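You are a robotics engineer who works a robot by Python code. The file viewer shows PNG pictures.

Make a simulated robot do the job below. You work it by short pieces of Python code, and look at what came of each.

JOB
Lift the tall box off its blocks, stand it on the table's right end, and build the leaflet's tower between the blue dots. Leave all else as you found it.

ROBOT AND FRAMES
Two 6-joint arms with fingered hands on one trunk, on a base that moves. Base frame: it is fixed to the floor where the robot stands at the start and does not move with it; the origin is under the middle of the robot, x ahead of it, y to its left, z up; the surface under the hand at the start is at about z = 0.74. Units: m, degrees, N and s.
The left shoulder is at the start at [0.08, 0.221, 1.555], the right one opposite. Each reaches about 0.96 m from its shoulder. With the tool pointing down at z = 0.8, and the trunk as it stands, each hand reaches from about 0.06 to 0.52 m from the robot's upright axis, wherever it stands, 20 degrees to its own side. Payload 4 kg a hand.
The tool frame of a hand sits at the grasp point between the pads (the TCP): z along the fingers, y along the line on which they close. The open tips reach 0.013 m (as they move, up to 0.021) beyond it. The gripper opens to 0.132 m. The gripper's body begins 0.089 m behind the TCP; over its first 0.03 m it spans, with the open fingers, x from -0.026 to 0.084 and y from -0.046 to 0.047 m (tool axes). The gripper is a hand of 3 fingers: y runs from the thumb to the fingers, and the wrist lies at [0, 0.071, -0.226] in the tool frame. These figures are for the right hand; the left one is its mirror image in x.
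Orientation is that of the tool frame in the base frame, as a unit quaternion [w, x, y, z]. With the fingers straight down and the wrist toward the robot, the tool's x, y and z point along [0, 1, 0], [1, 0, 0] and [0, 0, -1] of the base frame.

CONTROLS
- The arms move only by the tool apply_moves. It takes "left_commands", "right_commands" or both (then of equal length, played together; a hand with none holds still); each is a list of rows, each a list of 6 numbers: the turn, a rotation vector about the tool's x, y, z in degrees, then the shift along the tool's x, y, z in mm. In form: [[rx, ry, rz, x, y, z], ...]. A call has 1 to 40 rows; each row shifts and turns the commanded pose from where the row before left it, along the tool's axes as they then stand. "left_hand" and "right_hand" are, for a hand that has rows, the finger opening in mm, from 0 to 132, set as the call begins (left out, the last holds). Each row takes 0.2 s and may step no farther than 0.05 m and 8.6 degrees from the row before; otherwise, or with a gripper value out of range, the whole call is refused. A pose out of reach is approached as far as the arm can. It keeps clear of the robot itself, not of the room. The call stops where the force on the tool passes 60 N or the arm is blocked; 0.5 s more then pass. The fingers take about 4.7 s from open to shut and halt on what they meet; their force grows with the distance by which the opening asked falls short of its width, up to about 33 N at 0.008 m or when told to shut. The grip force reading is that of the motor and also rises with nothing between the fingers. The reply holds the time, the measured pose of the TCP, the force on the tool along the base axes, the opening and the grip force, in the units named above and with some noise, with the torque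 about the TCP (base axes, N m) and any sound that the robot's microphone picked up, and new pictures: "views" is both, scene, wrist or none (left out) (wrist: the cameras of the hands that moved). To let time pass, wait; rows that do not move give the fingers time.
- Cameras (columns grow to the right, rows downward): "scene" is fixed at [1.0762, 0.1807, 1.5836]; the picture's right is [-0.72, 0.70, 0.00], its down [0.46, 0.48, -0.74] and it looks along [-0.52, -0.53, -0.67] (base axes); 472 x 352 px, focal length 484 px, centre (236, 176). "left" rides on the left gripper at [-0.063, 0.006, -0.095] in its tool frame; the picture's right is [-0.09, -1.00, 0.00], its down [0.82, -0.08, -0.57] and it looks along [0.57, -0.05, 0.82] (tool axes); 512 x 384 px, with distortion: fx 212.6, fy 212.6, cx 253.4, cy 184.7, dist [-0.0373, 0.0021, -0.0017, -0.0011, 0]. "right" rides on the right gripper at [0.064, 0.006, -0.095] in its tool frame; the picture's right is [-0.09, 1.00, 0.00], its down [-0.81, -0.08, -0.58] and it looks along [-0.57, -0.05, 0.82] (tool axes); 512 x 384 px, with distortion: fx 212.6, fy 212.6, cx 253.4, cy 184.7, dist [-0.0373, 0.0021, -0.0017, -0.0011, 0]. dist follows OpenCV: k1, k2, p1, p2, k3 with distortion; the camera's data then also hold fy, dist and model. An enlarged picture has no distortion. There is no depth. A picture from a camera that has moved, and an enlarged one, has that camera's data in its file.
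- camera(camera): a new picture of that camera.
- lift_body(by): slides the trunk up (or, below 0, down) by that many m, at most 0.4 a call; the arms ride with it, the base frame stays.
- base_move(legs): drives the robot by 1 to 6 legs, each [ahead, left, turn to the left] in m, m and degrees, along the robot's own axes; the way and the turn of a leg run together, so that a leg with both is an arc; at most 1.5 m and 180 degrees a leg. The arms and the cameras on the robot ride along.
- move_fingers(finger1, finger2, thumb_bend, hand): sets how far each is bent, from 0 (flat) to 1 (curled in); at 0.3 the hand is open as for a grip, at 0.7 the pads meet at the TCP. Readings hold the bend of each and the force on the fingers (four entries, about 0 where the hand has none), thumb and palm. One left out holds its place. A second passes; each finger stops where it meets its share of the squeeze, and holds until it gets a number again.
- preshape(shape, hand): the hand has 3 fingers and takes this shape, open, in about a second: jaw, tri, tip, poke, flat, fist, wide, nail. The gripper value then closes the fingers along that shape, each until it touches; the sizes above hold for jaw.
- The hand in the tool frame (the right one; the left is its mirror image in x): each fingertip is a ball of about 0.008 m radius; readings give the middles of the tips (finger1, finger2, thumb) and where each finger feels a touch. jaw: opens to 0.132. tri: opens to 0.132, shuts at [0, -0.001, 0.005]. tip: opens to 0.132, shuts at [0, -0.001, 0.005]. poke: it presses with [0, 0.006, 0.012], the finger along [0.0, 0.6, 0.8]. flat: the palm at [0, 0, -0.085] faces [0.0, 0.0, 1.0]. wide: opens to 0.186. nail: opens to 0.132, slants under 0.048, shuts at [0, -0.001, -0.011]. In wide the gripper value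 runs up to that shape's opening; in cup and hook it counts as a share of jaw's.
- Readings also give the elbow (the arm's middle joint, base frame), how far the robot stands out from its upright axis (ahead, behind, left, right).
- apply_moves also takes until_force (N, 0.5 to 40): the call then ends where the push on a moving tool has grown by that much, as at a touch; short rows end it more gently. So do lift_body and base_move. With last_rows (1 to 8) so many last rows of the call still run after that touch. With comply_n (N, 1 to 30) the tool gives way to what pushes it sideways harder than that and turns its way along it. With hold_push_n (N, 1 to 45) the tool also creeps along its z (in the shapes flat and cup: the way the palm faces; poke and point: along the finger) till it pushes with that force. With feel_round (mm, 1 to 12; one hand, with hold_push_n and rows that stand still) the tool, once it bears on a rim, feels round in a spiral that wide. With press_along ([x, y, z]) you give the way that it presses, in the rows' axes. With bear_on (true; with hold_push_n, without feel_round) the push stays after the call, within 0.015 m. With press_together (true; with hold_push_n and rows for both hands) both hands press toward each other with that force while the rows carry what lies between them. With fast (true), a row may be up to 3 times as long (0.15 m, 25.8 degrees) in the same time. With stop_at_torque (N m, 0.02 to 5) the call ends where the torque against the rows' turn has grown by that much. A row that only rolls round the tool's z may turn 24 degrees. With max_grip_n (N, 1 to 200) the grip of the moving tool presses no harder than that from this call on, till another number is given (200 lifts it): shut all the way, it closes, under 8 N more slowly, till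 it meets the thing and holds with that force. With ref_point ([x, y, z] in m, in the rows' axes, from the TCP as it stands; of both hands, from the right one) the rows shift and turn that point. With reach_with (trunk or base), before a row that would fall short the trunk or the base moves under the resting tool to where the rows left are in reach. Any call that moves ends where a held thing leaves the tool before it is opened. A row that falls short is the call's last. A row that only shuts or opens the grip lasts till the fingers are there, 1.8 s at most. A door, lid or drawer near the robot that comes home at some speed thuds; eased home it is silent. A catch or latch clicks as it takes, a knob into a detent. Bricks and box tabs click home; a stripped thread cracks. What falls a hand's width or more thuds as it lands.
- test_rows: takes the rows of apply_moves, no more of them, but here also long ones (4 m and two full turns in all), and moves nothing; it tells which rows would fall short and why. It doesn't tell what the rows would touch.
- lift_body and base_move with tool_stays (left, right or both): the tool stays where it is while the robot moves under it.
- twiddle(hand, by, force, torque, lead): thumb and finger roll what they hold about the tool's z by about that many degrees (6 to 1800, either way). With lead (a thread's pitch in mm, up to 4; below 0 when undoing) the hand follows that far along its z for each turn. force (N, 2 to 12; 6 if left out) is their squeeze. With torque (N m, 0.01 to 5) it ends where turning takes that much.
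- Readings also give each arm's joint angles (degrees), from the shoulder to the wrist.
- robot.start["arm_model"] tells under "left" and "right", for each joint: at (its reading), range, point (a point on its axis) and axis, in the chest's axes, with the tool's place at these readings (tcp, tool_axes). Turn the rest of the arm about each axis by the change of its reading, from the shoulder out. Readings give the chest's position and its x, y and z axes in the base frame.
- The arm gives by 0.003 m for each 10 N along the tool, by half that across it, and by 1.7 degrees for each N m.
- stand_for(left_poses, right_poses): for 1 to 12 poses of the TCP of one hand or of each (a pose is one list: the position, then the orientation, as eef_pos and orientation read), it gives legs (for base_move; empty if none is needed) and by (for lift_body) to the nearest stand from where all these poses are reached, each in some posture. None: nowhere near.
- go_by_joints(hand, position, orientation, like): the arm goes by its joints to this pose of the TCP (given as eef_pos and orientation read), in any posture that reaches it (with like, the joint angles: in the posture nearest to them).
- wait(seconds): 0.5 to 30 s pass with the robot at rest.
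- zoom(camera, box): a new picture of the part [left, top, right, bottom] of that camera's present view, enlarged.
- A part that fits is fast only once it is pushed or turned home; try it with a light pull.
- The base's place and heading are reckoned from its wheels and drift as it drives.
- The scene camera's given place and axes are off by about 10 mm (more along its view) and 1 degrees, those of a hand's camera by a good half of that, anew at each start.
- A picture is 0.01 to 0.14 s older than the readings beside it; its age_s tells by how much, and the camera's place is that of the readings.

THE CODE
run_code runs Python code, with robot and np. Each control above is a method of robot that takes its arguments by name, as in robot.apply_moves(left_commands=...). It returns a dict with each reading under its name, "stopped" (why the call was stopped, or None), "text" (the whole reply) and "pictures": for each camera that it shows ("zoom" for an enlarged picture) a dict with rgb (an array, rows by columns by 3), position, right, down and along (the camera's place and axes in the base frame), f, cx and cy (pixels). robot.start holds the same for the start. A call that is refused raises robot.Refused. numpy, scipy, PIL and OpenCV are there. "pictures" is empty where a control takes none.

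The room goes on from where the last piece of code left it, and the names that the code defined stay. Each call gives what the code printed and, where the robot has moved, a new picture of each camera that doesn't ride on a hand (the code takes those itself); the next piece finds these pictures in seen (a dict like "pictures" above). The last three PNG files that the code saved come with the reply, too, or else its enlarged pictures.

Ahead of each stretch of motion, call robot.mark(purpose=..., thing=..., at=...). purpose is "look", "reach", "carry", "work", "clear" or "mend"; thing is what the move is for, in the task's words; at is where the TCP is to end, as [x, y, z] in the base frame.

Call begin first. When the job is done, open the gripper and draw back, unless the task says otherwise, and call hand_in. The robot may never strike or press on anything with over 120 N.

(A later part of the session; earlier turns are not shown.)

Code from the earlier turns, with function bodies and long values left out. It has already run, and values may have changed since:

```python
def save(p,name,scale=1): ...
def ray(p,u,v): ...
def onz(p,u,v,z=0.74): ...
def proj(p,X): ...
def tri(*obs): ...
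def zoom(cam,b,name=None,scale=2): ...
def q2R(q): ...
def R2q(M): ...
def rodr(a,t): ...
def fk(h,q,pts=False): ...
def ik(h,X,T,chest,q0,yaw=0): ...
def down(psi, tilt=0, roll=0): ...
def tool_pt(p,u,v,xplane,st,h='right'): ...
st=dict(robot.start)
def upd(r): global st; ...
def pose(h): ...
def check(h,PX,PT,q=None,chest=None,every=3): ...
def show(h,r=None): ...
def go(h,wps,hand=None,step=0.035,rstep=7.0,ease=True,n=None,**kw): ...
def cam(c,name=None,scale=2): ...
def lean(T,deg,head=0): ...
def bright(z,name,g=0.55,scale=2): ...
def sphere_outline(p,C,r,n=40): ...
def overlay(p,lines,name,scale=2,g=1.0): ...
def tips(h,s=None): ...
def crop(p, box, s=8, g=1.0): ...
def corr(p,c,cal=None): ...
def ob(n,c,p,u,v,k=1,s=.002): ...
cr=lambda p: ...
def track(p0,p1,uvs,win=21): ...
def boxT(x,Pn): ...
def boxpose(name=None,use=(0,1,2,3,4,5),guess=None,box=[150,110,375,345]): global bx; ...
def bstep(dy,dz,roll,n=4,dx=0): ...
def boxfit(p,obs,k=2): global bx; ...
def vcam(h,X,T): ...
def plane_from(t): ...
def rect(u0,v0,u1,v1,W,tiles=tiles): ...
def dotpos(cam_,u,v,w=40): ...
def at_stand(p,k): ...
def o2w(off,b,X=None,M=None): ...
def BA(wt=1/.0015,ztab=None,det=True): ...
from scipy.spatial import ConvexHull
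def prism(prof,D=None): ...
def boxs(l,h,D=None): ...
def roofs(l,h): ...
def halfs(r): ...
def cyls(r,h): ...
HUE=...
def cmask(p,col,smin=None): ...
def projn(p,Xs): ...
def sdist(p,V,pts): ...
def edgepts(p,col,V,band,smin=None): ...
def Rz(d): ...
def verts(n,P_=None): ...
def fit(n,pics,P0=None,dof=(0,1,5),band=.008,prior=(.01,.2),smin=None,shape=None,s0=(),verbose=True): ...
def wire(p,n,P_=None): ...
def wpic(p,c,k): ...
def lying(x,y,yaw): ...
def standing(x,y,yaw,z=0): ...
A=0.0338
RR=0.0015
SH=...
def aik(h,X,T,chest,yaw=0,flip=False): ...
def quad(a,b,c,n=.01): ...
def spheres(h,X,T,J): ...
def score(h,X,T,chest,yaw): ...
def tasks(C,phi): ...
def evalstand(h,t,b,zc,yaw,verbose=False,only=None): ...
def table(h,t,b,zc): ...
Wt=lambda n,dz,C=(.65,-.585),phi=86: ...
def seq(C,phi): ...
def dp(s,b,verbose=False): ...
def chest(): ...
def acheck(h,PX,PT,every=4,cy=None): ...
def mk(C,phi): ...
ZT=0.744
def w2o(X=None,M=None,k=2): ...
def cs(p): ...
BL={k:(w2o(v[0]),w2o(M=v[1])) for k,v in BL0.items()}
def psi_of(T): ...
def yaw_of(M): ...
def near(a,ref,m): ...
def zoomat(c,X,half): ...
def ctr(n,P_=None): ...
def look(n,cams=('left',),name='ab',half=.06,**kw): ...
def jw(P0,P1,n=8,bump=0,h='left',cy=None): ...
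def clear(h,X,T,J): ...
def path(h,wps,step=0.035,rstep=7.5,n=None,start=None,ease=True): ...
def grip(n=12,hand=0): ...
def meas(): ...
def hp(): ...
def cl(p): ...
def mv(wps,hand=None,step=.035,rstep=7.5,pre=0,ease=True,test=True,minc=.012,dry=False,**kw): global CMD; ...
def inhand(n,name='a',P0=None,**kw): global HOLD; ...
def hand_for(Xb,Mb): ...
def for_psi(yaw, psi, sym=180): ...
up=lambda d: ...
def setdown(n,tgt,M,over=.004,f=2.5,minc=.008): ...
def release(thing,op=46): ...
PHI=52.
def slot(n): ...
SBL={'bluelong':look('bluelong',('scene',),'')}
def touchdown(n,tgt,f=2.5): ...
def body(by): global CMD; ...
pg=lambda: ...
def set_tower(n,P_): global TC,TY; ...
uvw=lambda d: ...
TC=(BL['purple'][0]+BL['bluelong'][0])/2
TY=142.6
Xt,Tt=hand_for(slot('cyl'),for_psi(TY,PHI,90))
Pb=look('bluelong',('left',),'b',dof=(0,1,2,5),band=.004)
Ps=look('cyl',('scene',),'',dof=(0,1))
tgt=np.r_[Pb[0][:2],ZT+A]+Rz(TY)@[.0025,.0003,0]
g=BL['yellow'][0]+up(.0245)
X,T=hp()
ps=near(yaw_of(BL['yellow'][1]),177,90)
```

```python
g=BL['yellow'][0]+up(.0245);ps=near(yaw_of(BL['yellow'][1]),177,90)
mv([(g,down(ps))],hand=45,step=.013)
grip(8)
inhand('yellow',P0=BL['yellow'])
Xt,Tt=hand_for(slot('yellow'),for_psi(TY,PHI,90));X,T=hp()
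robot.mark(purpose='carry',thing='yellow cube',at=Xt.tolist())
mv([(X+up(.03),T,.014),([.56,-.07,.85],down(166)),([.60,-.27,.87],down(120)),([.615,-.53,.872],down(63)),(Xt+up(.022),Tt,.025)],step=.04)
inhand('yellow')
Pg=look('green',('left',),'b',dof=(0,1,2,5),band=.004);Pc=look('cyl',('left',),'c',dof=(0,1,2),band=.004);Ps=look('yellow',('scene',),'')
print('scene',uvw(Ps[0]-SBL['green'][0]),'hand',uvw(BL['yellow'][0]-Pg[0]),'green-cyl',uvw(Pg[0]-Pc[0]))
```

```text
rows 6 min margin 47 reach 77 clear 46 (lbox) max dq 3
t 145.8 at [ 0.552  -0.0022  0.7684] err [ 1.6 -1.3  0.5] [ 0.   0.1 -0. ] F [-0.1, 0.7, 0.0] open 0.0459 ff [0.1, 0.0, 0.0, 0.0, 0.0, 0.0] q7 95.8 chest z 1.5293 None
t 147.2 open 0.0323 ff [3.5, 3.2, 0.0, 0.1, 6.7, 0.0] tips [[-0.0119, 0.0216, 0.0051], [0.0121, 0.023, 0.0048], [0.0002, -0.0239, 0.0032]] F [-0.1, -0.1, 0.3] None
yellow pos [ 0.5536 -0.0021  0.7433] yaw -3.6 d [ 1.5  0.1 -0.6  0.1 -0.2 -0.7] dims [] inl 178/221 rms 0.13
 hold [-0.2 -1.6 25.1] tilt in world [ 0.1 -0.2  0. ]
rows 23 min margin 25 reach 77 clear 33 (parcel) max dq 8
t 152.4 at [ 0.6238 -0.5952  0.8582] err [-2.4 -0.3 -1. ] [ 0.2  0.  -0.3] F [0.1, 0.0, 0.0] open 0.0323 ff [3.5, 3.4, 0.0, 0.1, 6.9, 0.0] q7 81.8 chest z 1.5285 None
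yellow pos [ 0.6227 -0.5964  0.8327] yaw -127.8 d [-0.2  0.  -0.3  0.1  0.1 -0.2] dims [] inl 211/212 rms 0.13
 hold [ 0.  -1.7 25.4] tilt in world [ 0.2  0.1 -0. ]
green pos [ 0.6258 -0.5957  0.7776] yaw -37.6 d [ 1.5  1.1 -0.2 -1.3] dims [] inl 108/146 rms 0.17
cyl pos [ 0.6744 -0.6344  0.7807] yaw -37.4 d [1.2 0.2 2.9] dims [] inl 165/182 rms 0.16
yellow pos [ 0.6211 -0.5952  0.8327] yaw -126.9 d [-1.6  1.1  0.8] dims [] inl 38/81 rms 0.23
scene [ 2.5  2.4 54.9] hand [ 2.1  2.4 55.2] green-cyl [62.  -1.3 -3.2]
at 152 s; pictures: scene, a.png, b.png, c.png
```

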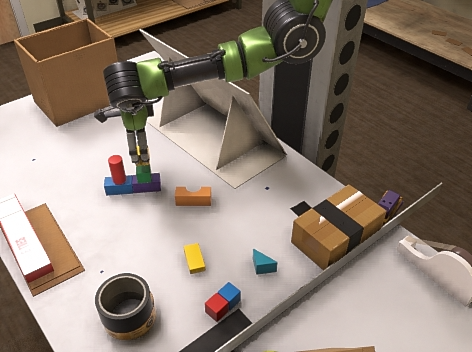

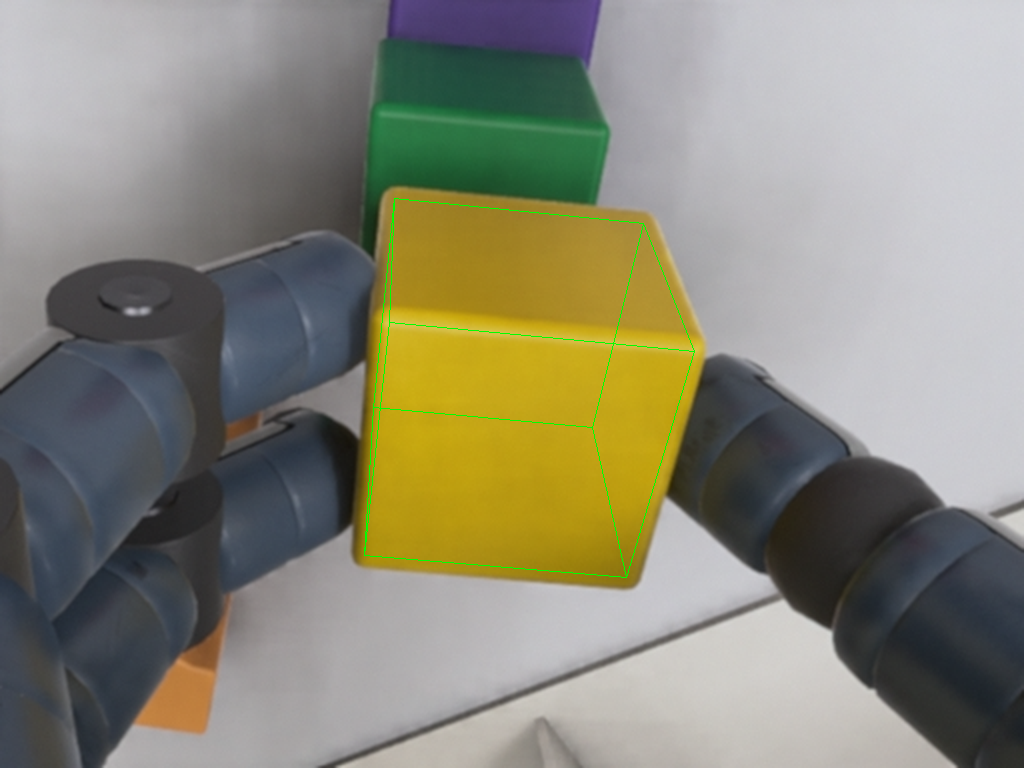

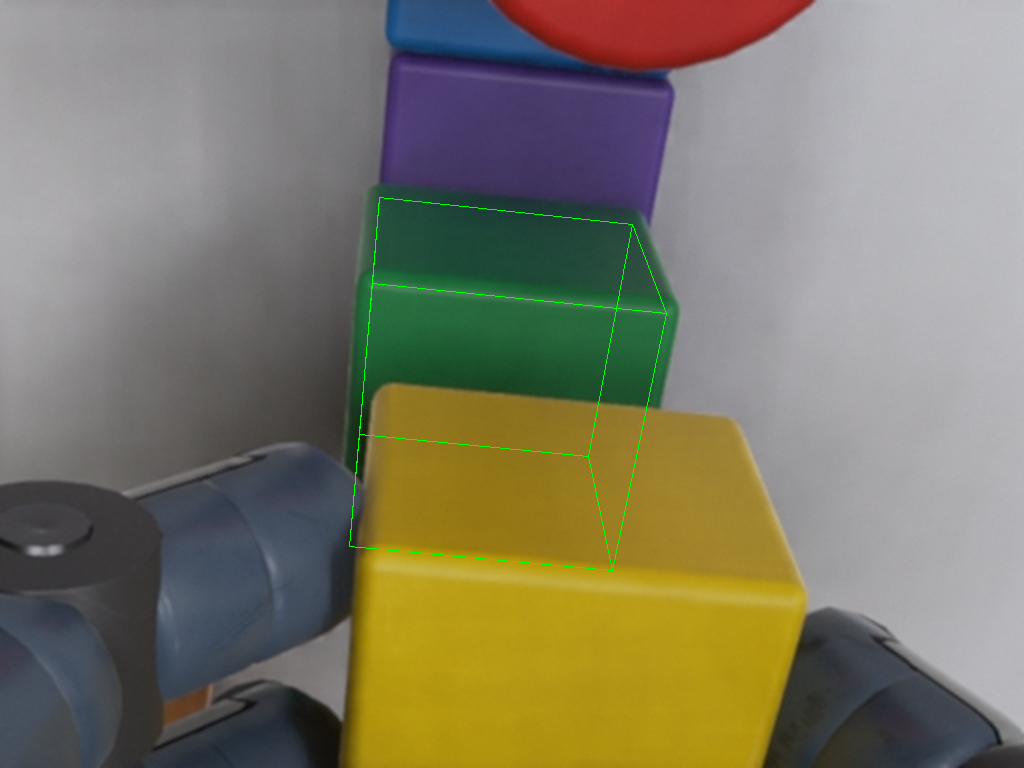

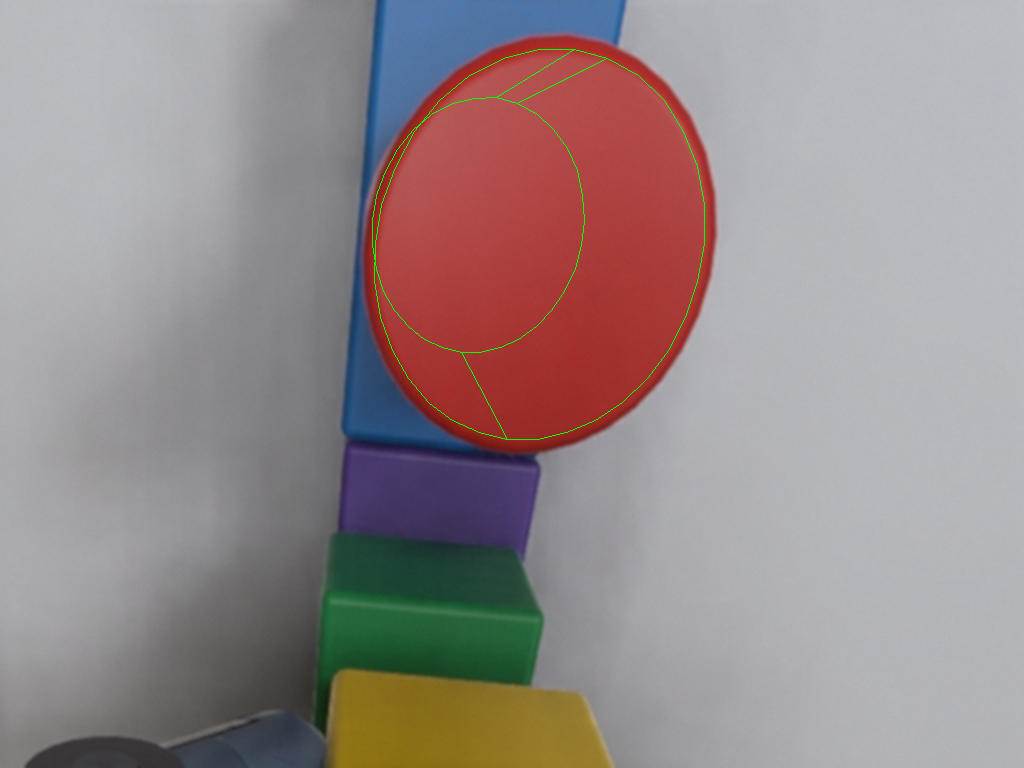

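```python
tgt=np.r_[Pg[0][:2],ZT+2*A]+Rz(TY)@[.0003,.0003,0]
setdown('yellow',tgt,for_psi(TY,PHI,90),f=2.2)
assert st['stopped']
release('yellow cube',46)
BL['yellow']=look('yellow',dof=(0,1,2,5));Pg=look('green',('left',),'',dof=(0,1,2,5),band=.004);print(uvw(BL['yellow'][0]-Pg[0]))
Pa=look('arch',('scene',),'b');BL['arch']=(Pa[0]+[0,.0005,0],Pa[1])
def hand_pts(X,T,op):
    o=op/2000+.008;P_=[];r=[]
    for x in (-.012,.012):
        pts=np.array([[x,o,.005],[x,.026+o*.66,-.012-.08*o],[x,.045+o*.25,-.05],[x,.035,-.10]])
        for a,b,rr in zip(pts,pts[1:],(.009,.0115,.012)):
            for t in (0,.33,.66): P_.append(a+(b-a)*t);r.append(rr if t or rr>.01 else .008)
    pts=np.array([[0,-o,.004],[0,-.04-o*.33,-.05],[0,-.035,-.1]])
    for a,b,rr in zip(pts,pts[1:],(.009,.013)):
        for t in (0,.25,.5,.75): P_.append(a+(b-a)*t);r.append(rr)
    P_+=[[0,.018,-.113],[0,-.018,-.113],[-.07,.006,-.103],[.033,0,-.115],[.033,0,-.132],[0,.03,-.17],[0,.071,-.226]];r+=[.028,.028,.021,.013,.013,.04,.065]
    return X+np.array(P_)@T.T,np.array(r)
def block_clear(X,T,op,names,extra=None):
    P_,r=hand_pts(X,T,op)
    if extra is not None: P_=np.r_[P_,extra];r=np.r_[r,[RR]*len(extra)]
    out=[]
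    for n in names:
        e=ConvexHull(verts(n)).equations;d=(P_@e[:,:3].T+e[:,3]).max(1)-RR-r;out.append((round(float(d.min()*1000),1),n,int(d.argmin())))
    return min(out)
def bcheck(wps,op,names,held=None,step=.035,start=None):
    rows,PX,PT=path('left',wps,step,start=start or hp())
    c=[block_clear(X,T,op,names,verts(held,(X+T@HOLD[0],T@HOLD[1])) if held else None) for X,T in zip(PX,PT)]
    print('block clearance',[round(a[0]) for a in c],min(c))
ca=ctr('arch');ya=yaw_of(BL['arch'][1]);Ta=lean(down(ya),28,ya-90);ga=ca+up(.001)-Ta[:,2]*.005;X,T=hp()
P1=(X+up(.04),T);P2=(ga+up(.045),Ta)
wps=[(*P1,.016)]+jw(P1,P2,bump=.02)
mv(wps,dry=True);bcheck(wps,110,['cyl','yellow','purple','arch','plank'])
print(score('left',ga,Ta,*chest()),block_clear(ga,Ta,104,['cyl','yellow','green','purple','plank']))
Tp=lean(down(TY),62,TY+90);print(score('left',slot('arch')+up(.017),Tp,*chest()))
```

```text
rows 4 min margin 27 reach 90 clear 62 (stand) max dq 1
t 153.7 at [ 0.6264 -0.5945  0.841 ] err [-0.8 -1.8  0.2] [-0.1 -0.1  0.1] F [0.6, 0.8, -0.7] open 0.03 ff [3.6, 3.3, 0.0, 0.0, 7.0, 0.0] q7 79.8 chest z 1.5285 None
t 155.4 at [ 0.6264 -0.5945  0.8361] err [-0.7 -3.   4.1] [-0.1 -0.2  0.1] F [-0.4, -0.1, 0.5] open 0.03 ff [3.6, 3.4, 0.1, 0.1, 7.1, 0.0] q7 79.2 chest z 1.5285 stopped in row 6 (left hand): the force on the tool changed by as much as was asked; the commanded pose now lies on the row's line, as far along as the tool got
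block z err mm -0.9
t 156.5 open 0.0452 [0.1, 0.0, 0.1, 0.1, 0.1, 0.0] None
yellow pos [ 0.6256 -0.5967  0.8108] yaw -126.8 d [ 0.1 -0.9 -0.8  0.6] dims [] inl 207/211 rms 0.16
green pos [ 0.6245 -0.5944  0.7751] yaw -37.3 d [ 0.2  2.4 -2.7 -1. ] dims [] inl 119/170 rms 0.18
[-2.2  1.3 35.7]
arch pos [ 0.5556 -0.4891  0.7609] yaw -44.4 d [-1.3  0.3 -0. ] dims [] inl 148/198 rms 0.17
0 [ 0.626 -0.595  0.836] [-31.  10.  69.  40. -85.  79.] mg 30 rs 86 c 61 stand
3 [ 0.626 -0.595  0.868] [-31.   9.  76.  40. -89.  83.] mg 26 rs 109 c 68 stand
6 [ 0.645 -0.569  0.866] [-29.   9.  76.  34. -97.  65.] mg 18 rs 110 c 71 stand
9 [ 0.653 -0.545  0.854] [ -26.    9.   75.   26. -104.   41.] mg 11 rs 104 c 71 stand
12 [ 0.641 -0.524  0.838] [ -24.    9.   71.   19. -110.   16.] mg 5 rs 93 c 70 stand
15 [ 0.612 -0.502  0.821] [ -21.   10.   65.   11. -114.  -10.] mg 1 rs 77 c 69 stand
18 [ 0.575 -0.478  0.812] [ -19.   11.   59.    4. -117.  -33.] mg -2 rs 59 c 68 stand
19 [ 0.569 -0.475  0.811] [ -18.   11.   58.    3. -117.  -36.] mg -2 rs 57 c 68 stand
rows 19 min margin -2 reach 57 clear 61 (stand) max dq 9
left hand would fall short: row 18 (row 18: joint 5 at its end (1 is at the shoulder); short by 0.013 m and 5.0 degrees; the last pose is in reach with the trunk moved by 0.05 m; with reach_with the robot looks for a place from which the rows are in reach)
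left fingertips at the last pose, as now bent (base frame): [[0.582, -0.505, 0.813], [0.597, -0.491, 0.801], [0.545, -0.454, 0.808]]
block clearance [29, 33, 34, 34, 31, 14, 3, 0, 10, 20, 32, 44, 40, 36, 31, 27, 24, 22, 17, 16] (0.5, 'yellow', 18)
(np.float64(1.2127590452351473), array([ -18.4417,   17.4585,    0.    ,   40.3413,    2.6881, -105.2979,
        -36.3551]), np.float64(9.702072361881179), np.float64(0.02171809875948516), np.float64(0.07451133297276312), 'stand') (18.6, 'purple', 0)
(np.float64(1.2024533274400229), array([-13.2016,  19.4264,   0.    ,  37.8268,  81.7122, -62.4437,
       134.0942]), np.float64(35.82678488944214), np.float64(0.018036799911600343), np.float64(0.08188818259239361), 'rolls')
at 157 s; pictures: scene, a.png, b.png
```

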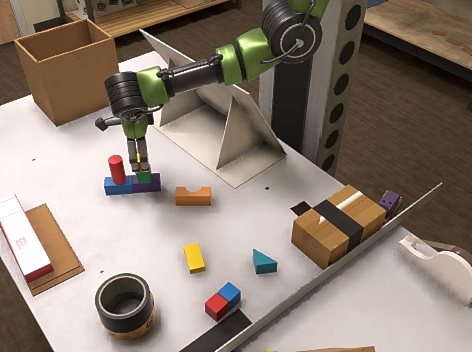

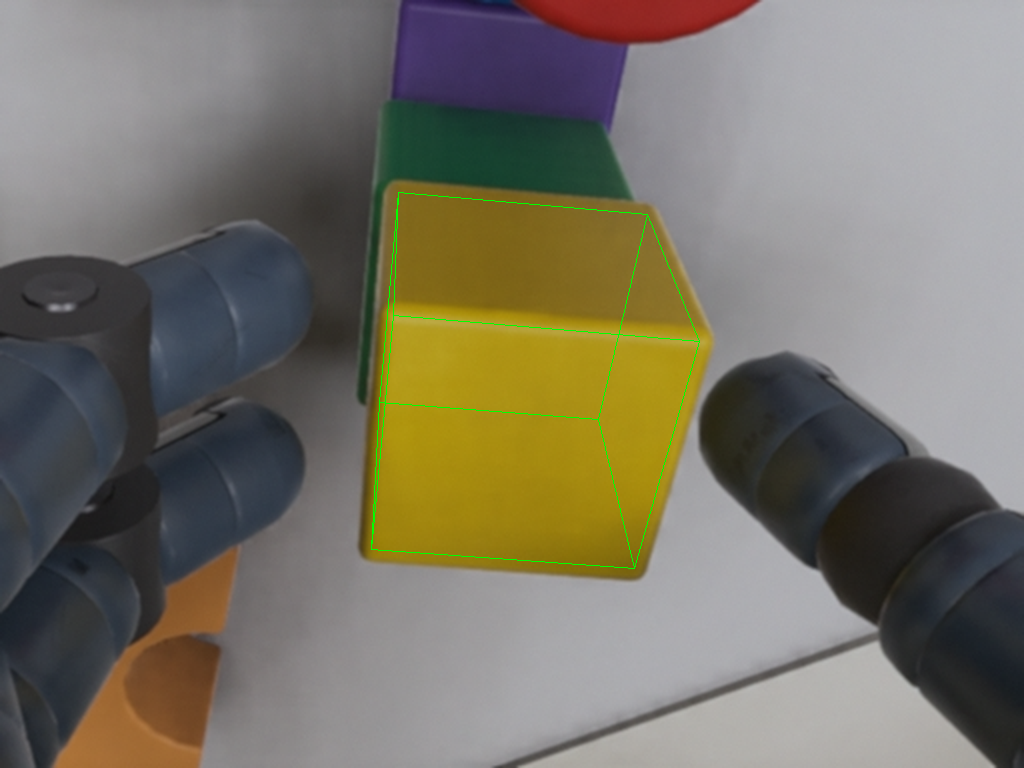

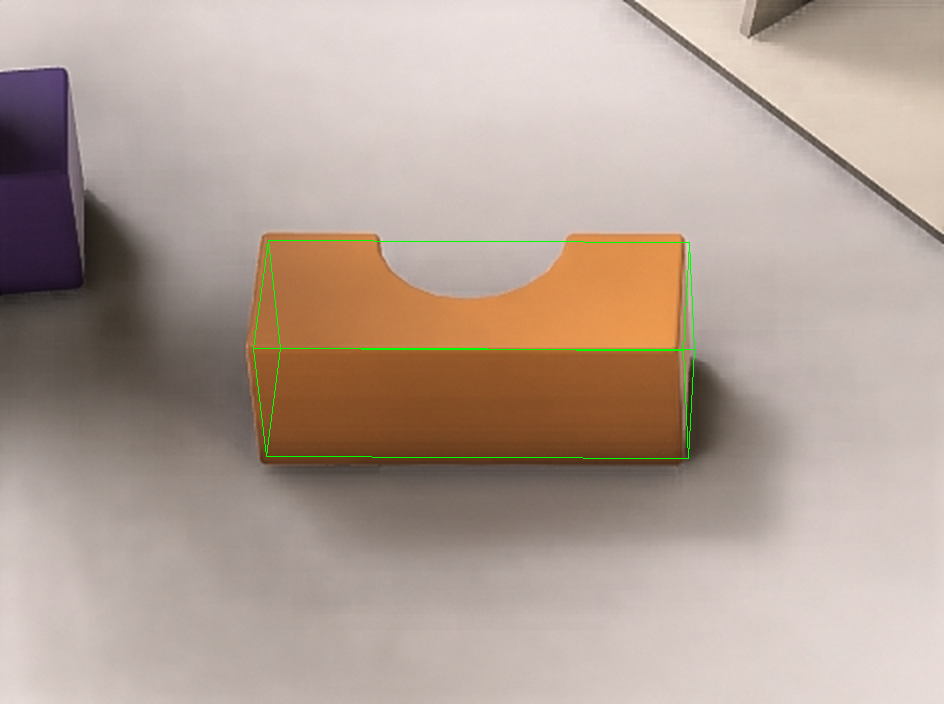

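```python
SH['arch']=boxs(.086,A);BL['yellow']=(np.r_[BL['yellow'][0][:2],ZT+2*A],BL['yellow'][1])
BL['arch']=(BL['arch'][0]+BL['arch'][1]@[.001,0,0],BL['arch'][1]);ca=ctr('arch');ga=ca+up(.001)-Ta[:,2]*.005
P1=(X+up(.042),T);Pm=(np.array([.65,-.52,.89]),lean(down(35),10,-20));P2=(ga-Ta[:,2]*.04,Ta)
wps=[(*P1,.016),Pm]+jw(Pm,P2,bump=.012)
mv(wps,dry=True);bcheck(wps,110,['cyl','yellow','purple','arch','plank'])
robot.mark(purpose='reach',thing='orange arch',at=ga.tolist())
rows,PX,PT=path('left',wps,.035,start=hp())
if min(block_clear(a,b,110,['cyl','yellow'])[0] for a,b in zip(PX,PT))>15:
    mv(wps,hand=110)
    p=zoomat('left',ctr('arch'),.075);fit('arch',[p],dof=(0,1,2,5));fit('arch',[p],shape=boxs,s0=(.086,A,A));BL['arch']=fit('arch',[p]);overlay(p,wire(p,'arch'),'a')
```

```text
0 [ 0.626 -0.595  0.836] [-31.  10.  69.  40. -85.  79.] mg 30 rs 86 c 61 stand
3 [ 0.626 -0.595  0.869] [-31.   9.  76.  40. -90.  83.] mg 25 rs 109 c 68 stand
6 [ 0.646 -0.529  0.89 ] [ -23.    4.   86.   35. -101.   63.] mg 14 rs 146 c 77 stand
9 [ 0.66  -0.508  0.867] [ -21.    6.   81.   26. -107.   37.] mg 8 rs 125 c 77 stand
12 [ 0.652 -0.496  0.841] [ -19.    8.   73.   18. -110.   12.] mg 5 rs 99 c 76 stand
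15 [ 0.624 -0.482  0.817] [ -18.   11.   64.    9. -113.  -13.] mg 2 rs 71 c 76 stand
18 [ 0.588 -0.465  0.803] [ -16.   14.   54.    2. -114.  -35.] mg 1 rs 47 c 79 stand
19 [ 0.583 -0.462  0.802] [ -16.   14.   52.    1. -114.  -38.] mg 1 rs 44 c 79 stand
rows 19 min margin 1 reach 44 clear 61 (stand) max dq 10
block clearance [29, 33, 34, 34, 30, 25, 26, 22, 28, 35, 44, 50, 42, 35, 28, 22, 17, 14, 12, 11] (11.3, 'arch', 18)
rows 19 min margin 1 reach 44 clear 61 (stand) max dq 10
t 160.9 at [ 0.5827 -0.4624  0.8018] err [-0.5 -0.5  0.3] [-0.1 -0.2  0.2] F [1.2, 0.4, -0.3] open 0.1114 ff [0.0, 0.1, 0.0, 0.0, 0.0, 0.0] q7 -37.8 chest z 1.5285 None
arch pos [ 0.5573 -0.4881  0.7592] yaw -44.3 d [ 0.9  1.3 -1.7  0.1] dims [] inl 238/251 rms 0.15
arch pos [ 0.5562 -0.4883  0.7609] yaw -44.3 d [-0.2  1.1  0.1] dims [0.089  0.0351 0.0191] inl 237/251 rms 0.12
arch pos [ 0.5571 -0.4878  0.7609] yaw -44.2 d [0.7 1.5 0.2] dims [] inl 197/251 rms 0.19
at 161 s; pictures: scene, a.png
```

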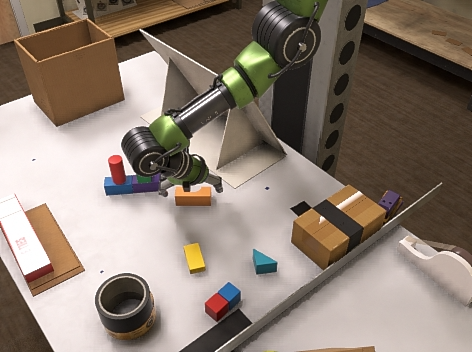

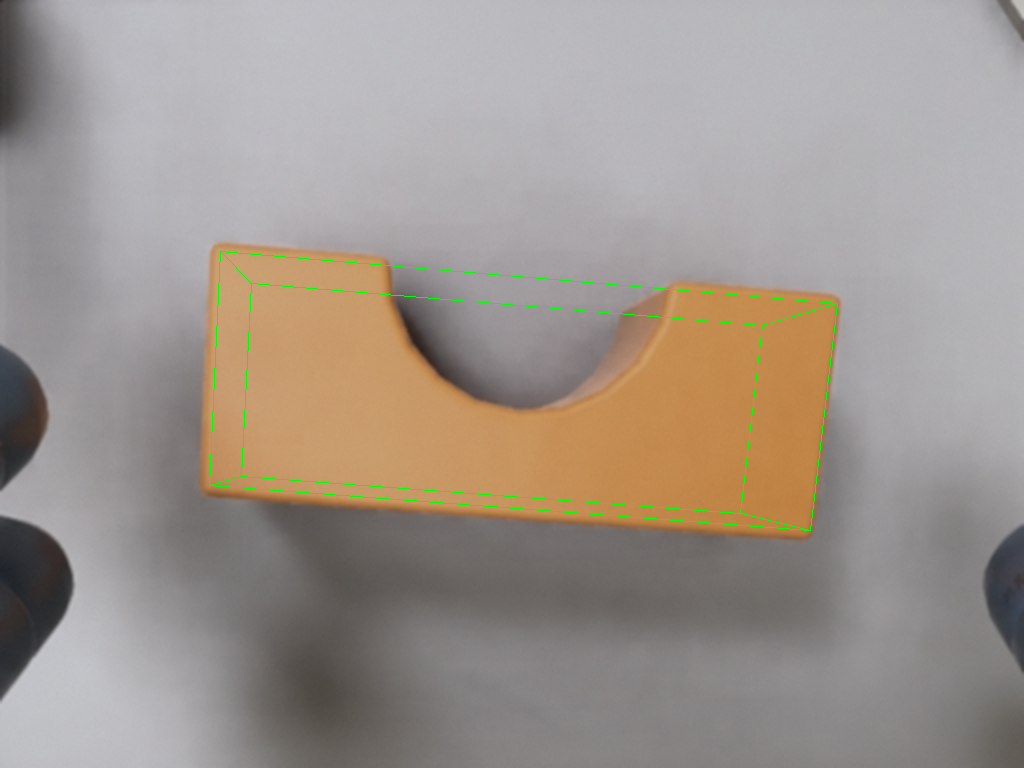

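```python
SH['arch']=boxs(.0852,A);BL['arch']=fit('arch',[p])
ya=yaw_of(BL['arch'][1]);Ta=lean(down(ya),28,ya-90);ga=ctr('arch')+up(.0005)-Ta[:,2]*.005
mv([(ga,Ta)],hand=98,step=.012)
grip(10)
inhand('arch',P0=BL['arch'],prior=(.003,.02))
Xt,Tt=hand_for(slot('arch'),for_psi(TY,TY));X,T=hp();print(Tt[:,2],psi_of(Tt))
P1=(X-T[:,2]*.03,T);Pm=(Xt+up(.035)+Rz(TY)@[0,-.05,0],Tt)
wps=[(*P1,.012)]+jw(P1,Pm,n=12,bump=.03)+[(Xt+up(.018),Tt,.015)]
mv(wps,dry=True);bcheck(wps,85,['cyl','yellow','purple','plank','roof','red'],'arch')
rows,PX,PT=path('left',wps,.035,start=hp());print([round((min(verts('arch',(a+b@HOLD[0],b@HOLD[1]))[:,2].min(),(hand_pts(a,b,85)[0][:,2]-hand_pts(a,b,85)[1]).min())-ZT)*1000) for a,b in zip(PX,PT)])
```

```text
arch pos [ 0.5574 -0.4882  0.7609] yaw -44.2 d [ 0.3 -0.3 -0. ] dims [] inl 237/255 rms 0.20
rows 6 min margin 1 reach 21 clear 76 (stand) max dq 3
t 162.4 at [ 0.5708 -0.4744  0.7658] err [-0.4  0.2 -0.6] [ 0.1 -0.  -0.2] F [0.1, 1.1, -0.6] open 0.0989 ff [0.1, 0.1, 0.1, 0.0, 0.0, 0.0] q7 -36.3 chest z 1.5285 None
t 163.9 open 0.0803 ff [5.0, 5.0, 0.0, 0.0, 9.9, 0.0] tips [[-0.0117, 0.0479, 0.0052], [0.0112, 0.0478, 0.0048], [-0.0009, -0.0503, 0.0039]] F [0.3, 0.1, 0.2] None
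arch pos [ 0.5572 -0.4873  0.7622] yaw -44.2 d [-0.2  0.8  1.3 -0.1  0.1  0. ] dims [] inl 303/394 rms 0.22
 hold [-14.9  -0.7  12. ] tilt in world [-41.1  40.    0. ]
[-0.5377 -0.7018 -0.4672] 142.53503633852196
0 [ 0.571 -0.474  0.766] [ -18.   18.   40.    3. -105.  -36.] mg 10 rs 21 c 76 stand
3 [ 0.575 -0.466  0.788] [ -17.   15.   49.    2. -111.  -37.] mg 4 rs 37 c 75 stand
6 [ 0.61  -0.473  0.791] [ -16.   14.   52.    9. -110.  -20.] mg 5 rs 44 c 81 stand
9 [ 0.64  -0.476  0.795] [ -14.   14.   55.   18. -107.    2.] mg 8 rs 50 c 85 stand
12 [ 0.659 -0.475  0.8  ] [ -13.   13.   57.   26. -104.   24.] mg 11 rs 55 c 80 rolls
15 [ 0.666 -0.474  0.806] [-12.  14.  58.  35. -99.  45.] mg 16 rs 57 c 72 rolls
18 [ 0.666 -0.479  0.813] [-11.  14.  57.  43. -94.  65.] mg 21 rs 56 c 77 rolls
21 [ 0.661 -0.492  0.822] [-10.  15.  56.  50. -89.  84.] mg 26 rs 53 c 92 rolls
24 [ 0.657 -0.512  0.836] [ -9.  16.  54.  57. -83. 102.] mg 32 rs 48 c 83 rolls
27 [ 0.66  -0.537  0.857] [ -8.  17.  51.  65. -77. 118.] mg 38 rs 41 c 74 rolls
30 [ 0.674 -0.562  0.888] [ -7.  18.  48.  72. -72. 135.] mg 37 rs 35 c 73 rolls
33 [ 0.671 -0.594  0.895] [-10.  18.  47.  77. -67. 142.] mg 30 rs 33 c 95 rolls
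36 [ 0.651 -0.612  0.882] [-13.  16.  47.  79. -64. 140.] mg 32 rs 33 c 90 stand
rows 36 min margin 3 reach 21 clear 72 (rolls) max dq 7
block clearance [23, 24, 26, 31, 38, 49, 46, 46, 46, 46, 46, 47, 46, 43, 39, 34, 35, 37, 39, 38, 37, 34, 31, 28, 24, 19, 16, 19, 19, 20, 24, 33, 32, 29, 24, 18, 16] (15.5, 'yellow', 40)
[3, 6, 14, 25, 29, 27, 26, 26, 27, 28, 30, 31, 32, 33, 34, 35, 36, 38, 39, 41, 43, 46, 50, 54, 60, 67, 75, 84, 94, 105, 120, 123, 120, 117, 111, 106, 103]
at 164 s; pictures: scene, a.png
```

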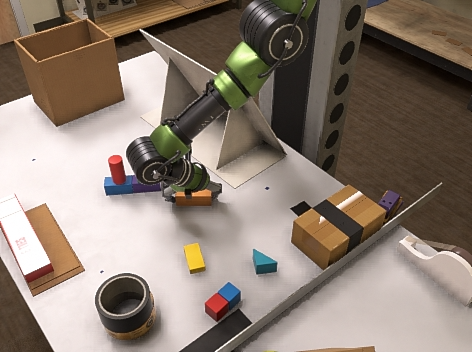

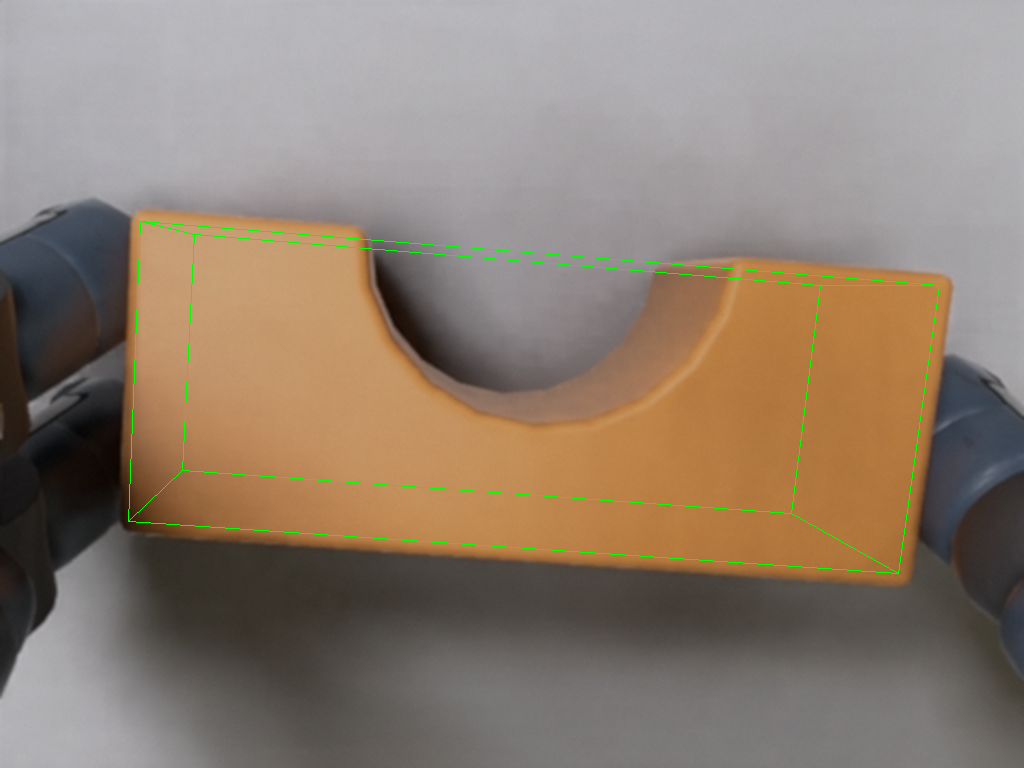

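```python
robot.mark(purpose='carry',thing='orange arch',at=Xt.tolist())
wps=[(*P1,.012)]+jw(P1,Pm,n=12,bump=.045)+[(Xt+up(.018),Tt,.015)]
bcheck(wps,85,['cyl','yellow','purple','plank','roof','red'],'arch')
mv(wps)
inhand('arch',name=None,prior=(.003,.02))
p=zoomat('left',slot('arch'),.075);ps_=zoomat('scene',slot('arch'),.09)
Py=fit('yellow',[p],dof=(0,1,2,5),band=.006);Pc=fit('cyl',[p],dof=(0,1,2),band=.006)
overlay(p,wire(p,'arch')+wire(p,'yellow',Py)+wire(p,'cyl',Pc),'a');overlay(ps_,wire(ps_,'arch')+wire(ps_,'yellow',Py)+wire(ps_,'cyl',Pc),'b')
print(uvw(BL['arch'][0]-(Py[0]+Pc[0])/2),uvw(Py[0]-Pc[0]),uvw((Py[0]+Pc[0])/2-TC))
```

```text
block clearance [23, 24, 26, 32, 39, 49, 51, 52, 54, 50, 51, 50, 45, 44, 41, 43, 41, 40, 39, 38, 37, 34, 31, 28, 24, 19, 21, 19, 19, 20, 26, 33, 32, 29, 23, 18, 16] (15.8, 'yellow', 0)
rows 36 min margin 3 reach 21 clear 74 (rolls) max dq 8
t 171.7 at [ 0.6504 -0.6125  0.8827] err [-0.8 -0.8  1.1] [ 0.1 -0.2 -0.1] F [0.1, -1.0, -1.1] open 0.0803 ff [5.0, 5.0, 0.0, 0.0, 9.9, 0.0] q7 140.5 chest z 1.5285 None
arch pos [ 0.6489 -0.6163  0.8635] yaw 142.7 d [ 0.1 -0.5 -0.4  0.1 -0.   0.2] dims [] inl 249/361 rms 0.24
 hold [-15.1  -1.1  12.5] tilt in world [ 0.1 -0.1  0. ]
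yellow pos [ 0.6284 -0.595   0.8096] yaw -126.6 d [ 2.8  1.7 -2.   0.2] dims [] inl 185/186 rms 0.12
cyl pos [ 0.6752 -0.6325  0.7758] yaw -37.4 d [ 2.1  2.1 -2. ] dims [] inl 163/165 rms 0.16
[ 0.8  3.8 70.8] [60.  -1.3 33.9] [-1.1 -2.9 48.7]
at 172 s; pictures: scene, a.png, b.png
```

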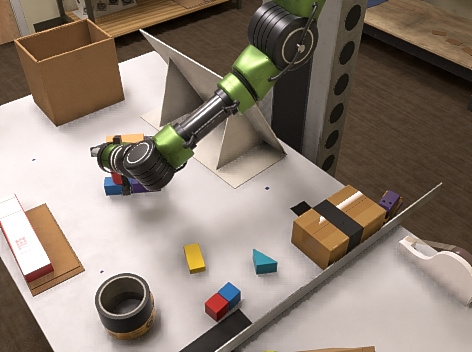

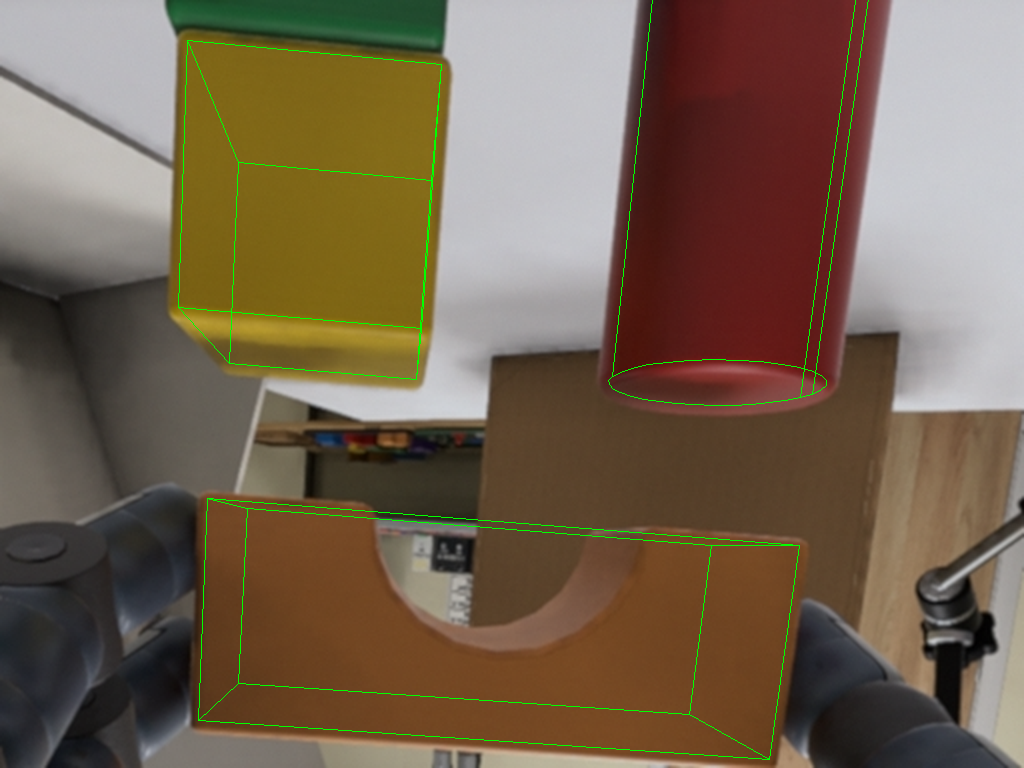

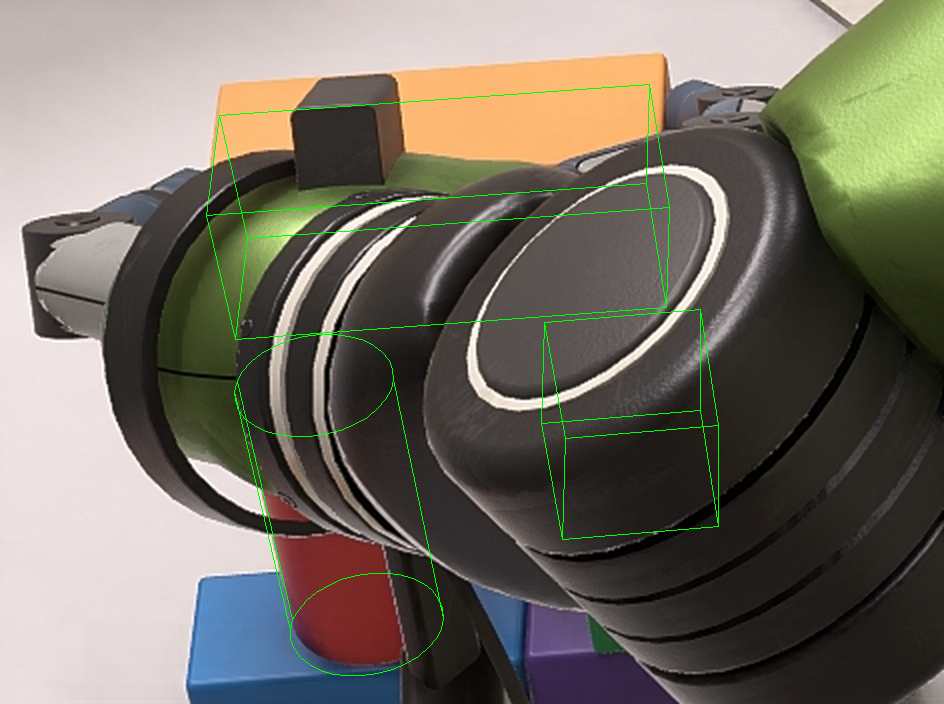

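```python
mid=(Py[0]+Pc[0])/2;tgt=np.r_[mid[:2],ZT+3*A-.002]+Rz(TY)@[.0014,0,0]
setdown('arch',tgt,for_psi(TY-.3,TY),f=2.0)
inhand('arch',name=None,prior=(.003,.02))
p=zoomat('left',slot('arch'),.075)
Py=fit('yellow',[p],Py,dof=(0,1,2,5),band=.004);Pc=fit('cyl',[p],Pc,dof=(0,1,2),band=.004)
overlay(p,[],'a');print(uvw(BL['arch'][0]-Py[0]),uvw(BL['arch'][0]-Pc[0]))
```

```text
rows 4 min margin 31 reach 19 clear 83 (rolls) max dq 3
t 172.9 at [ 0.6523 -0.6091  0.8666] err [-0.2 -0.5 -0.4] [-0.1  0.3 -0.1] F [0.8, 0.5, 0.7] open 0.0803 ff [5.0, 5.0, 0.0, 0.1, 10.0, 0.0] q7 134.2 chest z 1.5285 None
t 174.4 at [ 0.6523 -0.6091  0.8617] err [ 1.1 -0.8  4.1] [ 0.   0.2 -0.1] F [0.8, -0.2, 0.4] open 0.0803 ff [5.1, 5.1, 0.0, 0.0, 10.0, 0.0] q7 132.3 chest z 1.5282 stopped in row 5 (left hand): the force on the tool changed by as much as was asked; the commanded pose now lies on the row's line, as far along as the tool got
block z err mm -0.9
arch pos [ 0.6512 -0.6125  0.8424] yaw 142.5 d [ 0.5  0.4 -0.1  0.  -0.   0.2] dims [] inl 255/427 rms 0.32
 hold [-15.5  -1.2  12. ] tilt in world [ 0. -0.  0.]
yellow pos [ 0.6281 -0.5941  0.8093] yaw -126.8 d [-0.2  1.  -0.3 -0.2] dims [] inl 117/184 rms 0.20
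cyl pos [ 0.6752 -0.6315  0.7745] yaw -37.4 d [ 0.   1.  -1.2] dims [] inl 153/162 rms 0.28
[-29.5   0.6  33.1] [30.6 -0.5 67.8]
at 174 s; pictures: scene, a.png
```

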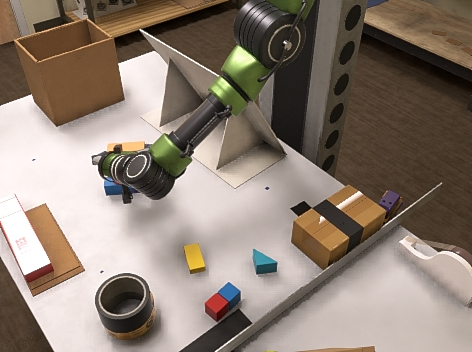

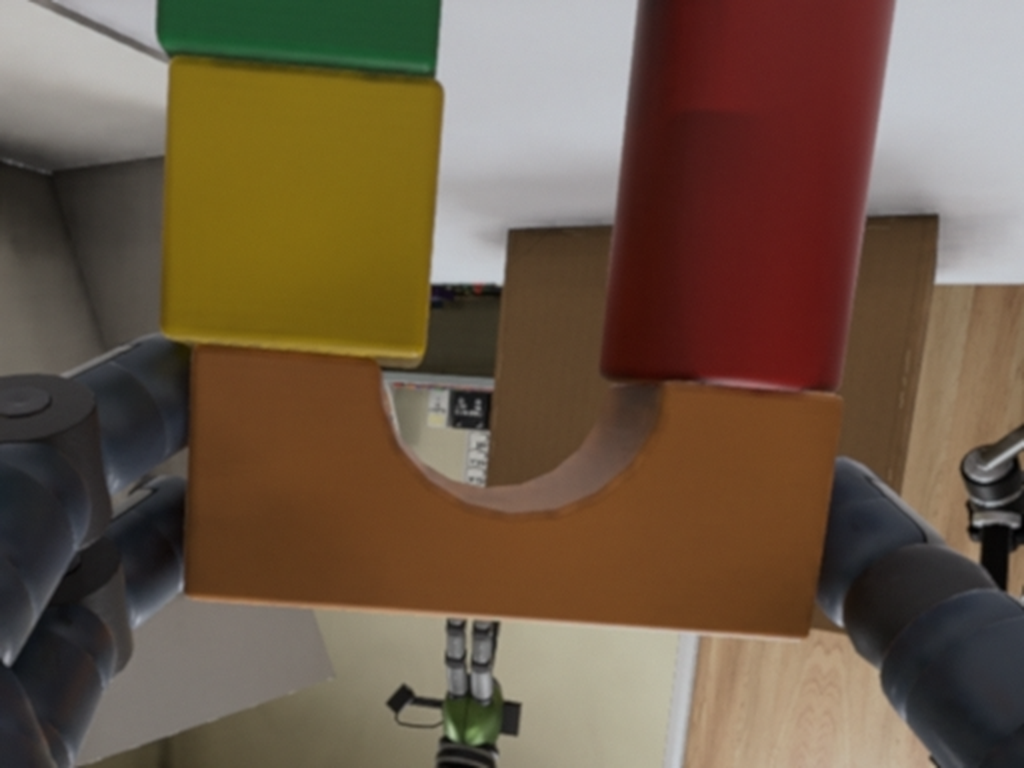

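```python
release('orange arch',106)
p=zoomat('left',slot('arch'),.075);BL['arch']=fit('arch',[p],dof=(0,1,2,5),band=.004)
Py=fit('yellow',[p],Py,dof=(0,1,2,5),band=.004);Pc=fit('cyl',[p],Pc,dof=(0,1,2),band=.004)
print(uvw(BL['arch'][0]-Py[0]),uvw(BL['arch'][0]-Pc[0]))
BL['arch']=(slot('arch'),Rz(TY))
X,T=hp();robot.mark(purpose='clear',thing='orange arch',at=(X-T[:,2]*.05).tolist())
mv([(X-T[:,2]*.05,T)],step=.016)
SBL['arch']=look('arch',('scene',),'')
g=BL['plank'][0]+up(.016);ps=near(yaw_of(BL['plank'][1])+90,152,180)
robot.mark(purpose='reach',thing='yellow plank',at=g.tolist())
wps=[([.685,-.40,.84],lean(down(ps-3),18,232)),(g+up(.032),down(ps),.025)]
bcheck(wps,80,['arch','red','blue','roof'])
mv(wps,hand=54)
look('plank',dof=(0,1,2,5));BL['plank']=look('plank')
ps_=zoomat('scene',slot('arch')-up(.03),.11);overlay(ps_,[],'b')
```

```text
t 175.7 open 0.1058 [0.0, 0.1, 0.0, 0.0, 0.1, 0.0] None
arch pos [ 0.6528 -0.6123  0.842 ] yaw 144.5 d [ 1.6  0.2 -0.4  2.1] dims [] inl 170/272 rms 0.34
yellow pos [ 0.6284 -0.5946  0.8086] yaw -126.7 d [ 0.3 -0.5 -0.7  0.1] dims [] inl 128/178 rms 0.27
cyl pos [ 0.6756 -0.6318  0.7742] yaw -37.4 d [ 0.3 -0.4 -0.4] dims [] inl 154/162 rms 0.26
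[-30.1  -0.7  33.4] [30.  -1.6 67.8]
rows 6 min margin 35 reach 16 clear 71 (rolls) max dq 1
t 177.3 at [ 0.6795 -0.5742  0.885 ] err [0.9 0.3 0.2] [-0.   0.3 -0.1] F [-0.1, 0.7, 0.3] open 0.1059 ff [0.1, 0.0, 0.0, 0.1, 0.0, 0.1] q7 136.3 chest z 1.5282 None
arch pos [ 0.6471 -0.6166  0.8454] yaw 142.1 d [-2.1 -1.2 -0.5] dims [] inl 121/135 rms 0.19
block clearance [17, 25, 42, 64, 85, 105, 110, 98, 86, 75, 65, 58, 55] (16.7, 'arch', 9)
rows 12 min margin 28 reach 22 clear 42 (rolls) max dq 8
t 180.2 at [ 0.6863 -0.3376  0.7917] err [ 1.8  0.4 -0.6] [-0.3  0.1 -0.2] F [0.4, -0.5, 0.2] open 0.0539 ff [0.0, 0.1, 0.0, 0.0, 0.1, 0.0] q7 133.3 chest z 1.5298 None
plank pos [ 0.6861 -0.339   0.7437] yaw 61.9 d [ 0.7 -1.2 -0.3 -0.3] dims [] inl 274/307 rms 0.16
plank pos [ 0.686  -0.3389  0.744 ] yaw 61.9 d [ 0.7 -1.1 -0.2] dims [] inl 271/307 rms 0.17
at 180 s; pictures: scene, a.png, b.png
```

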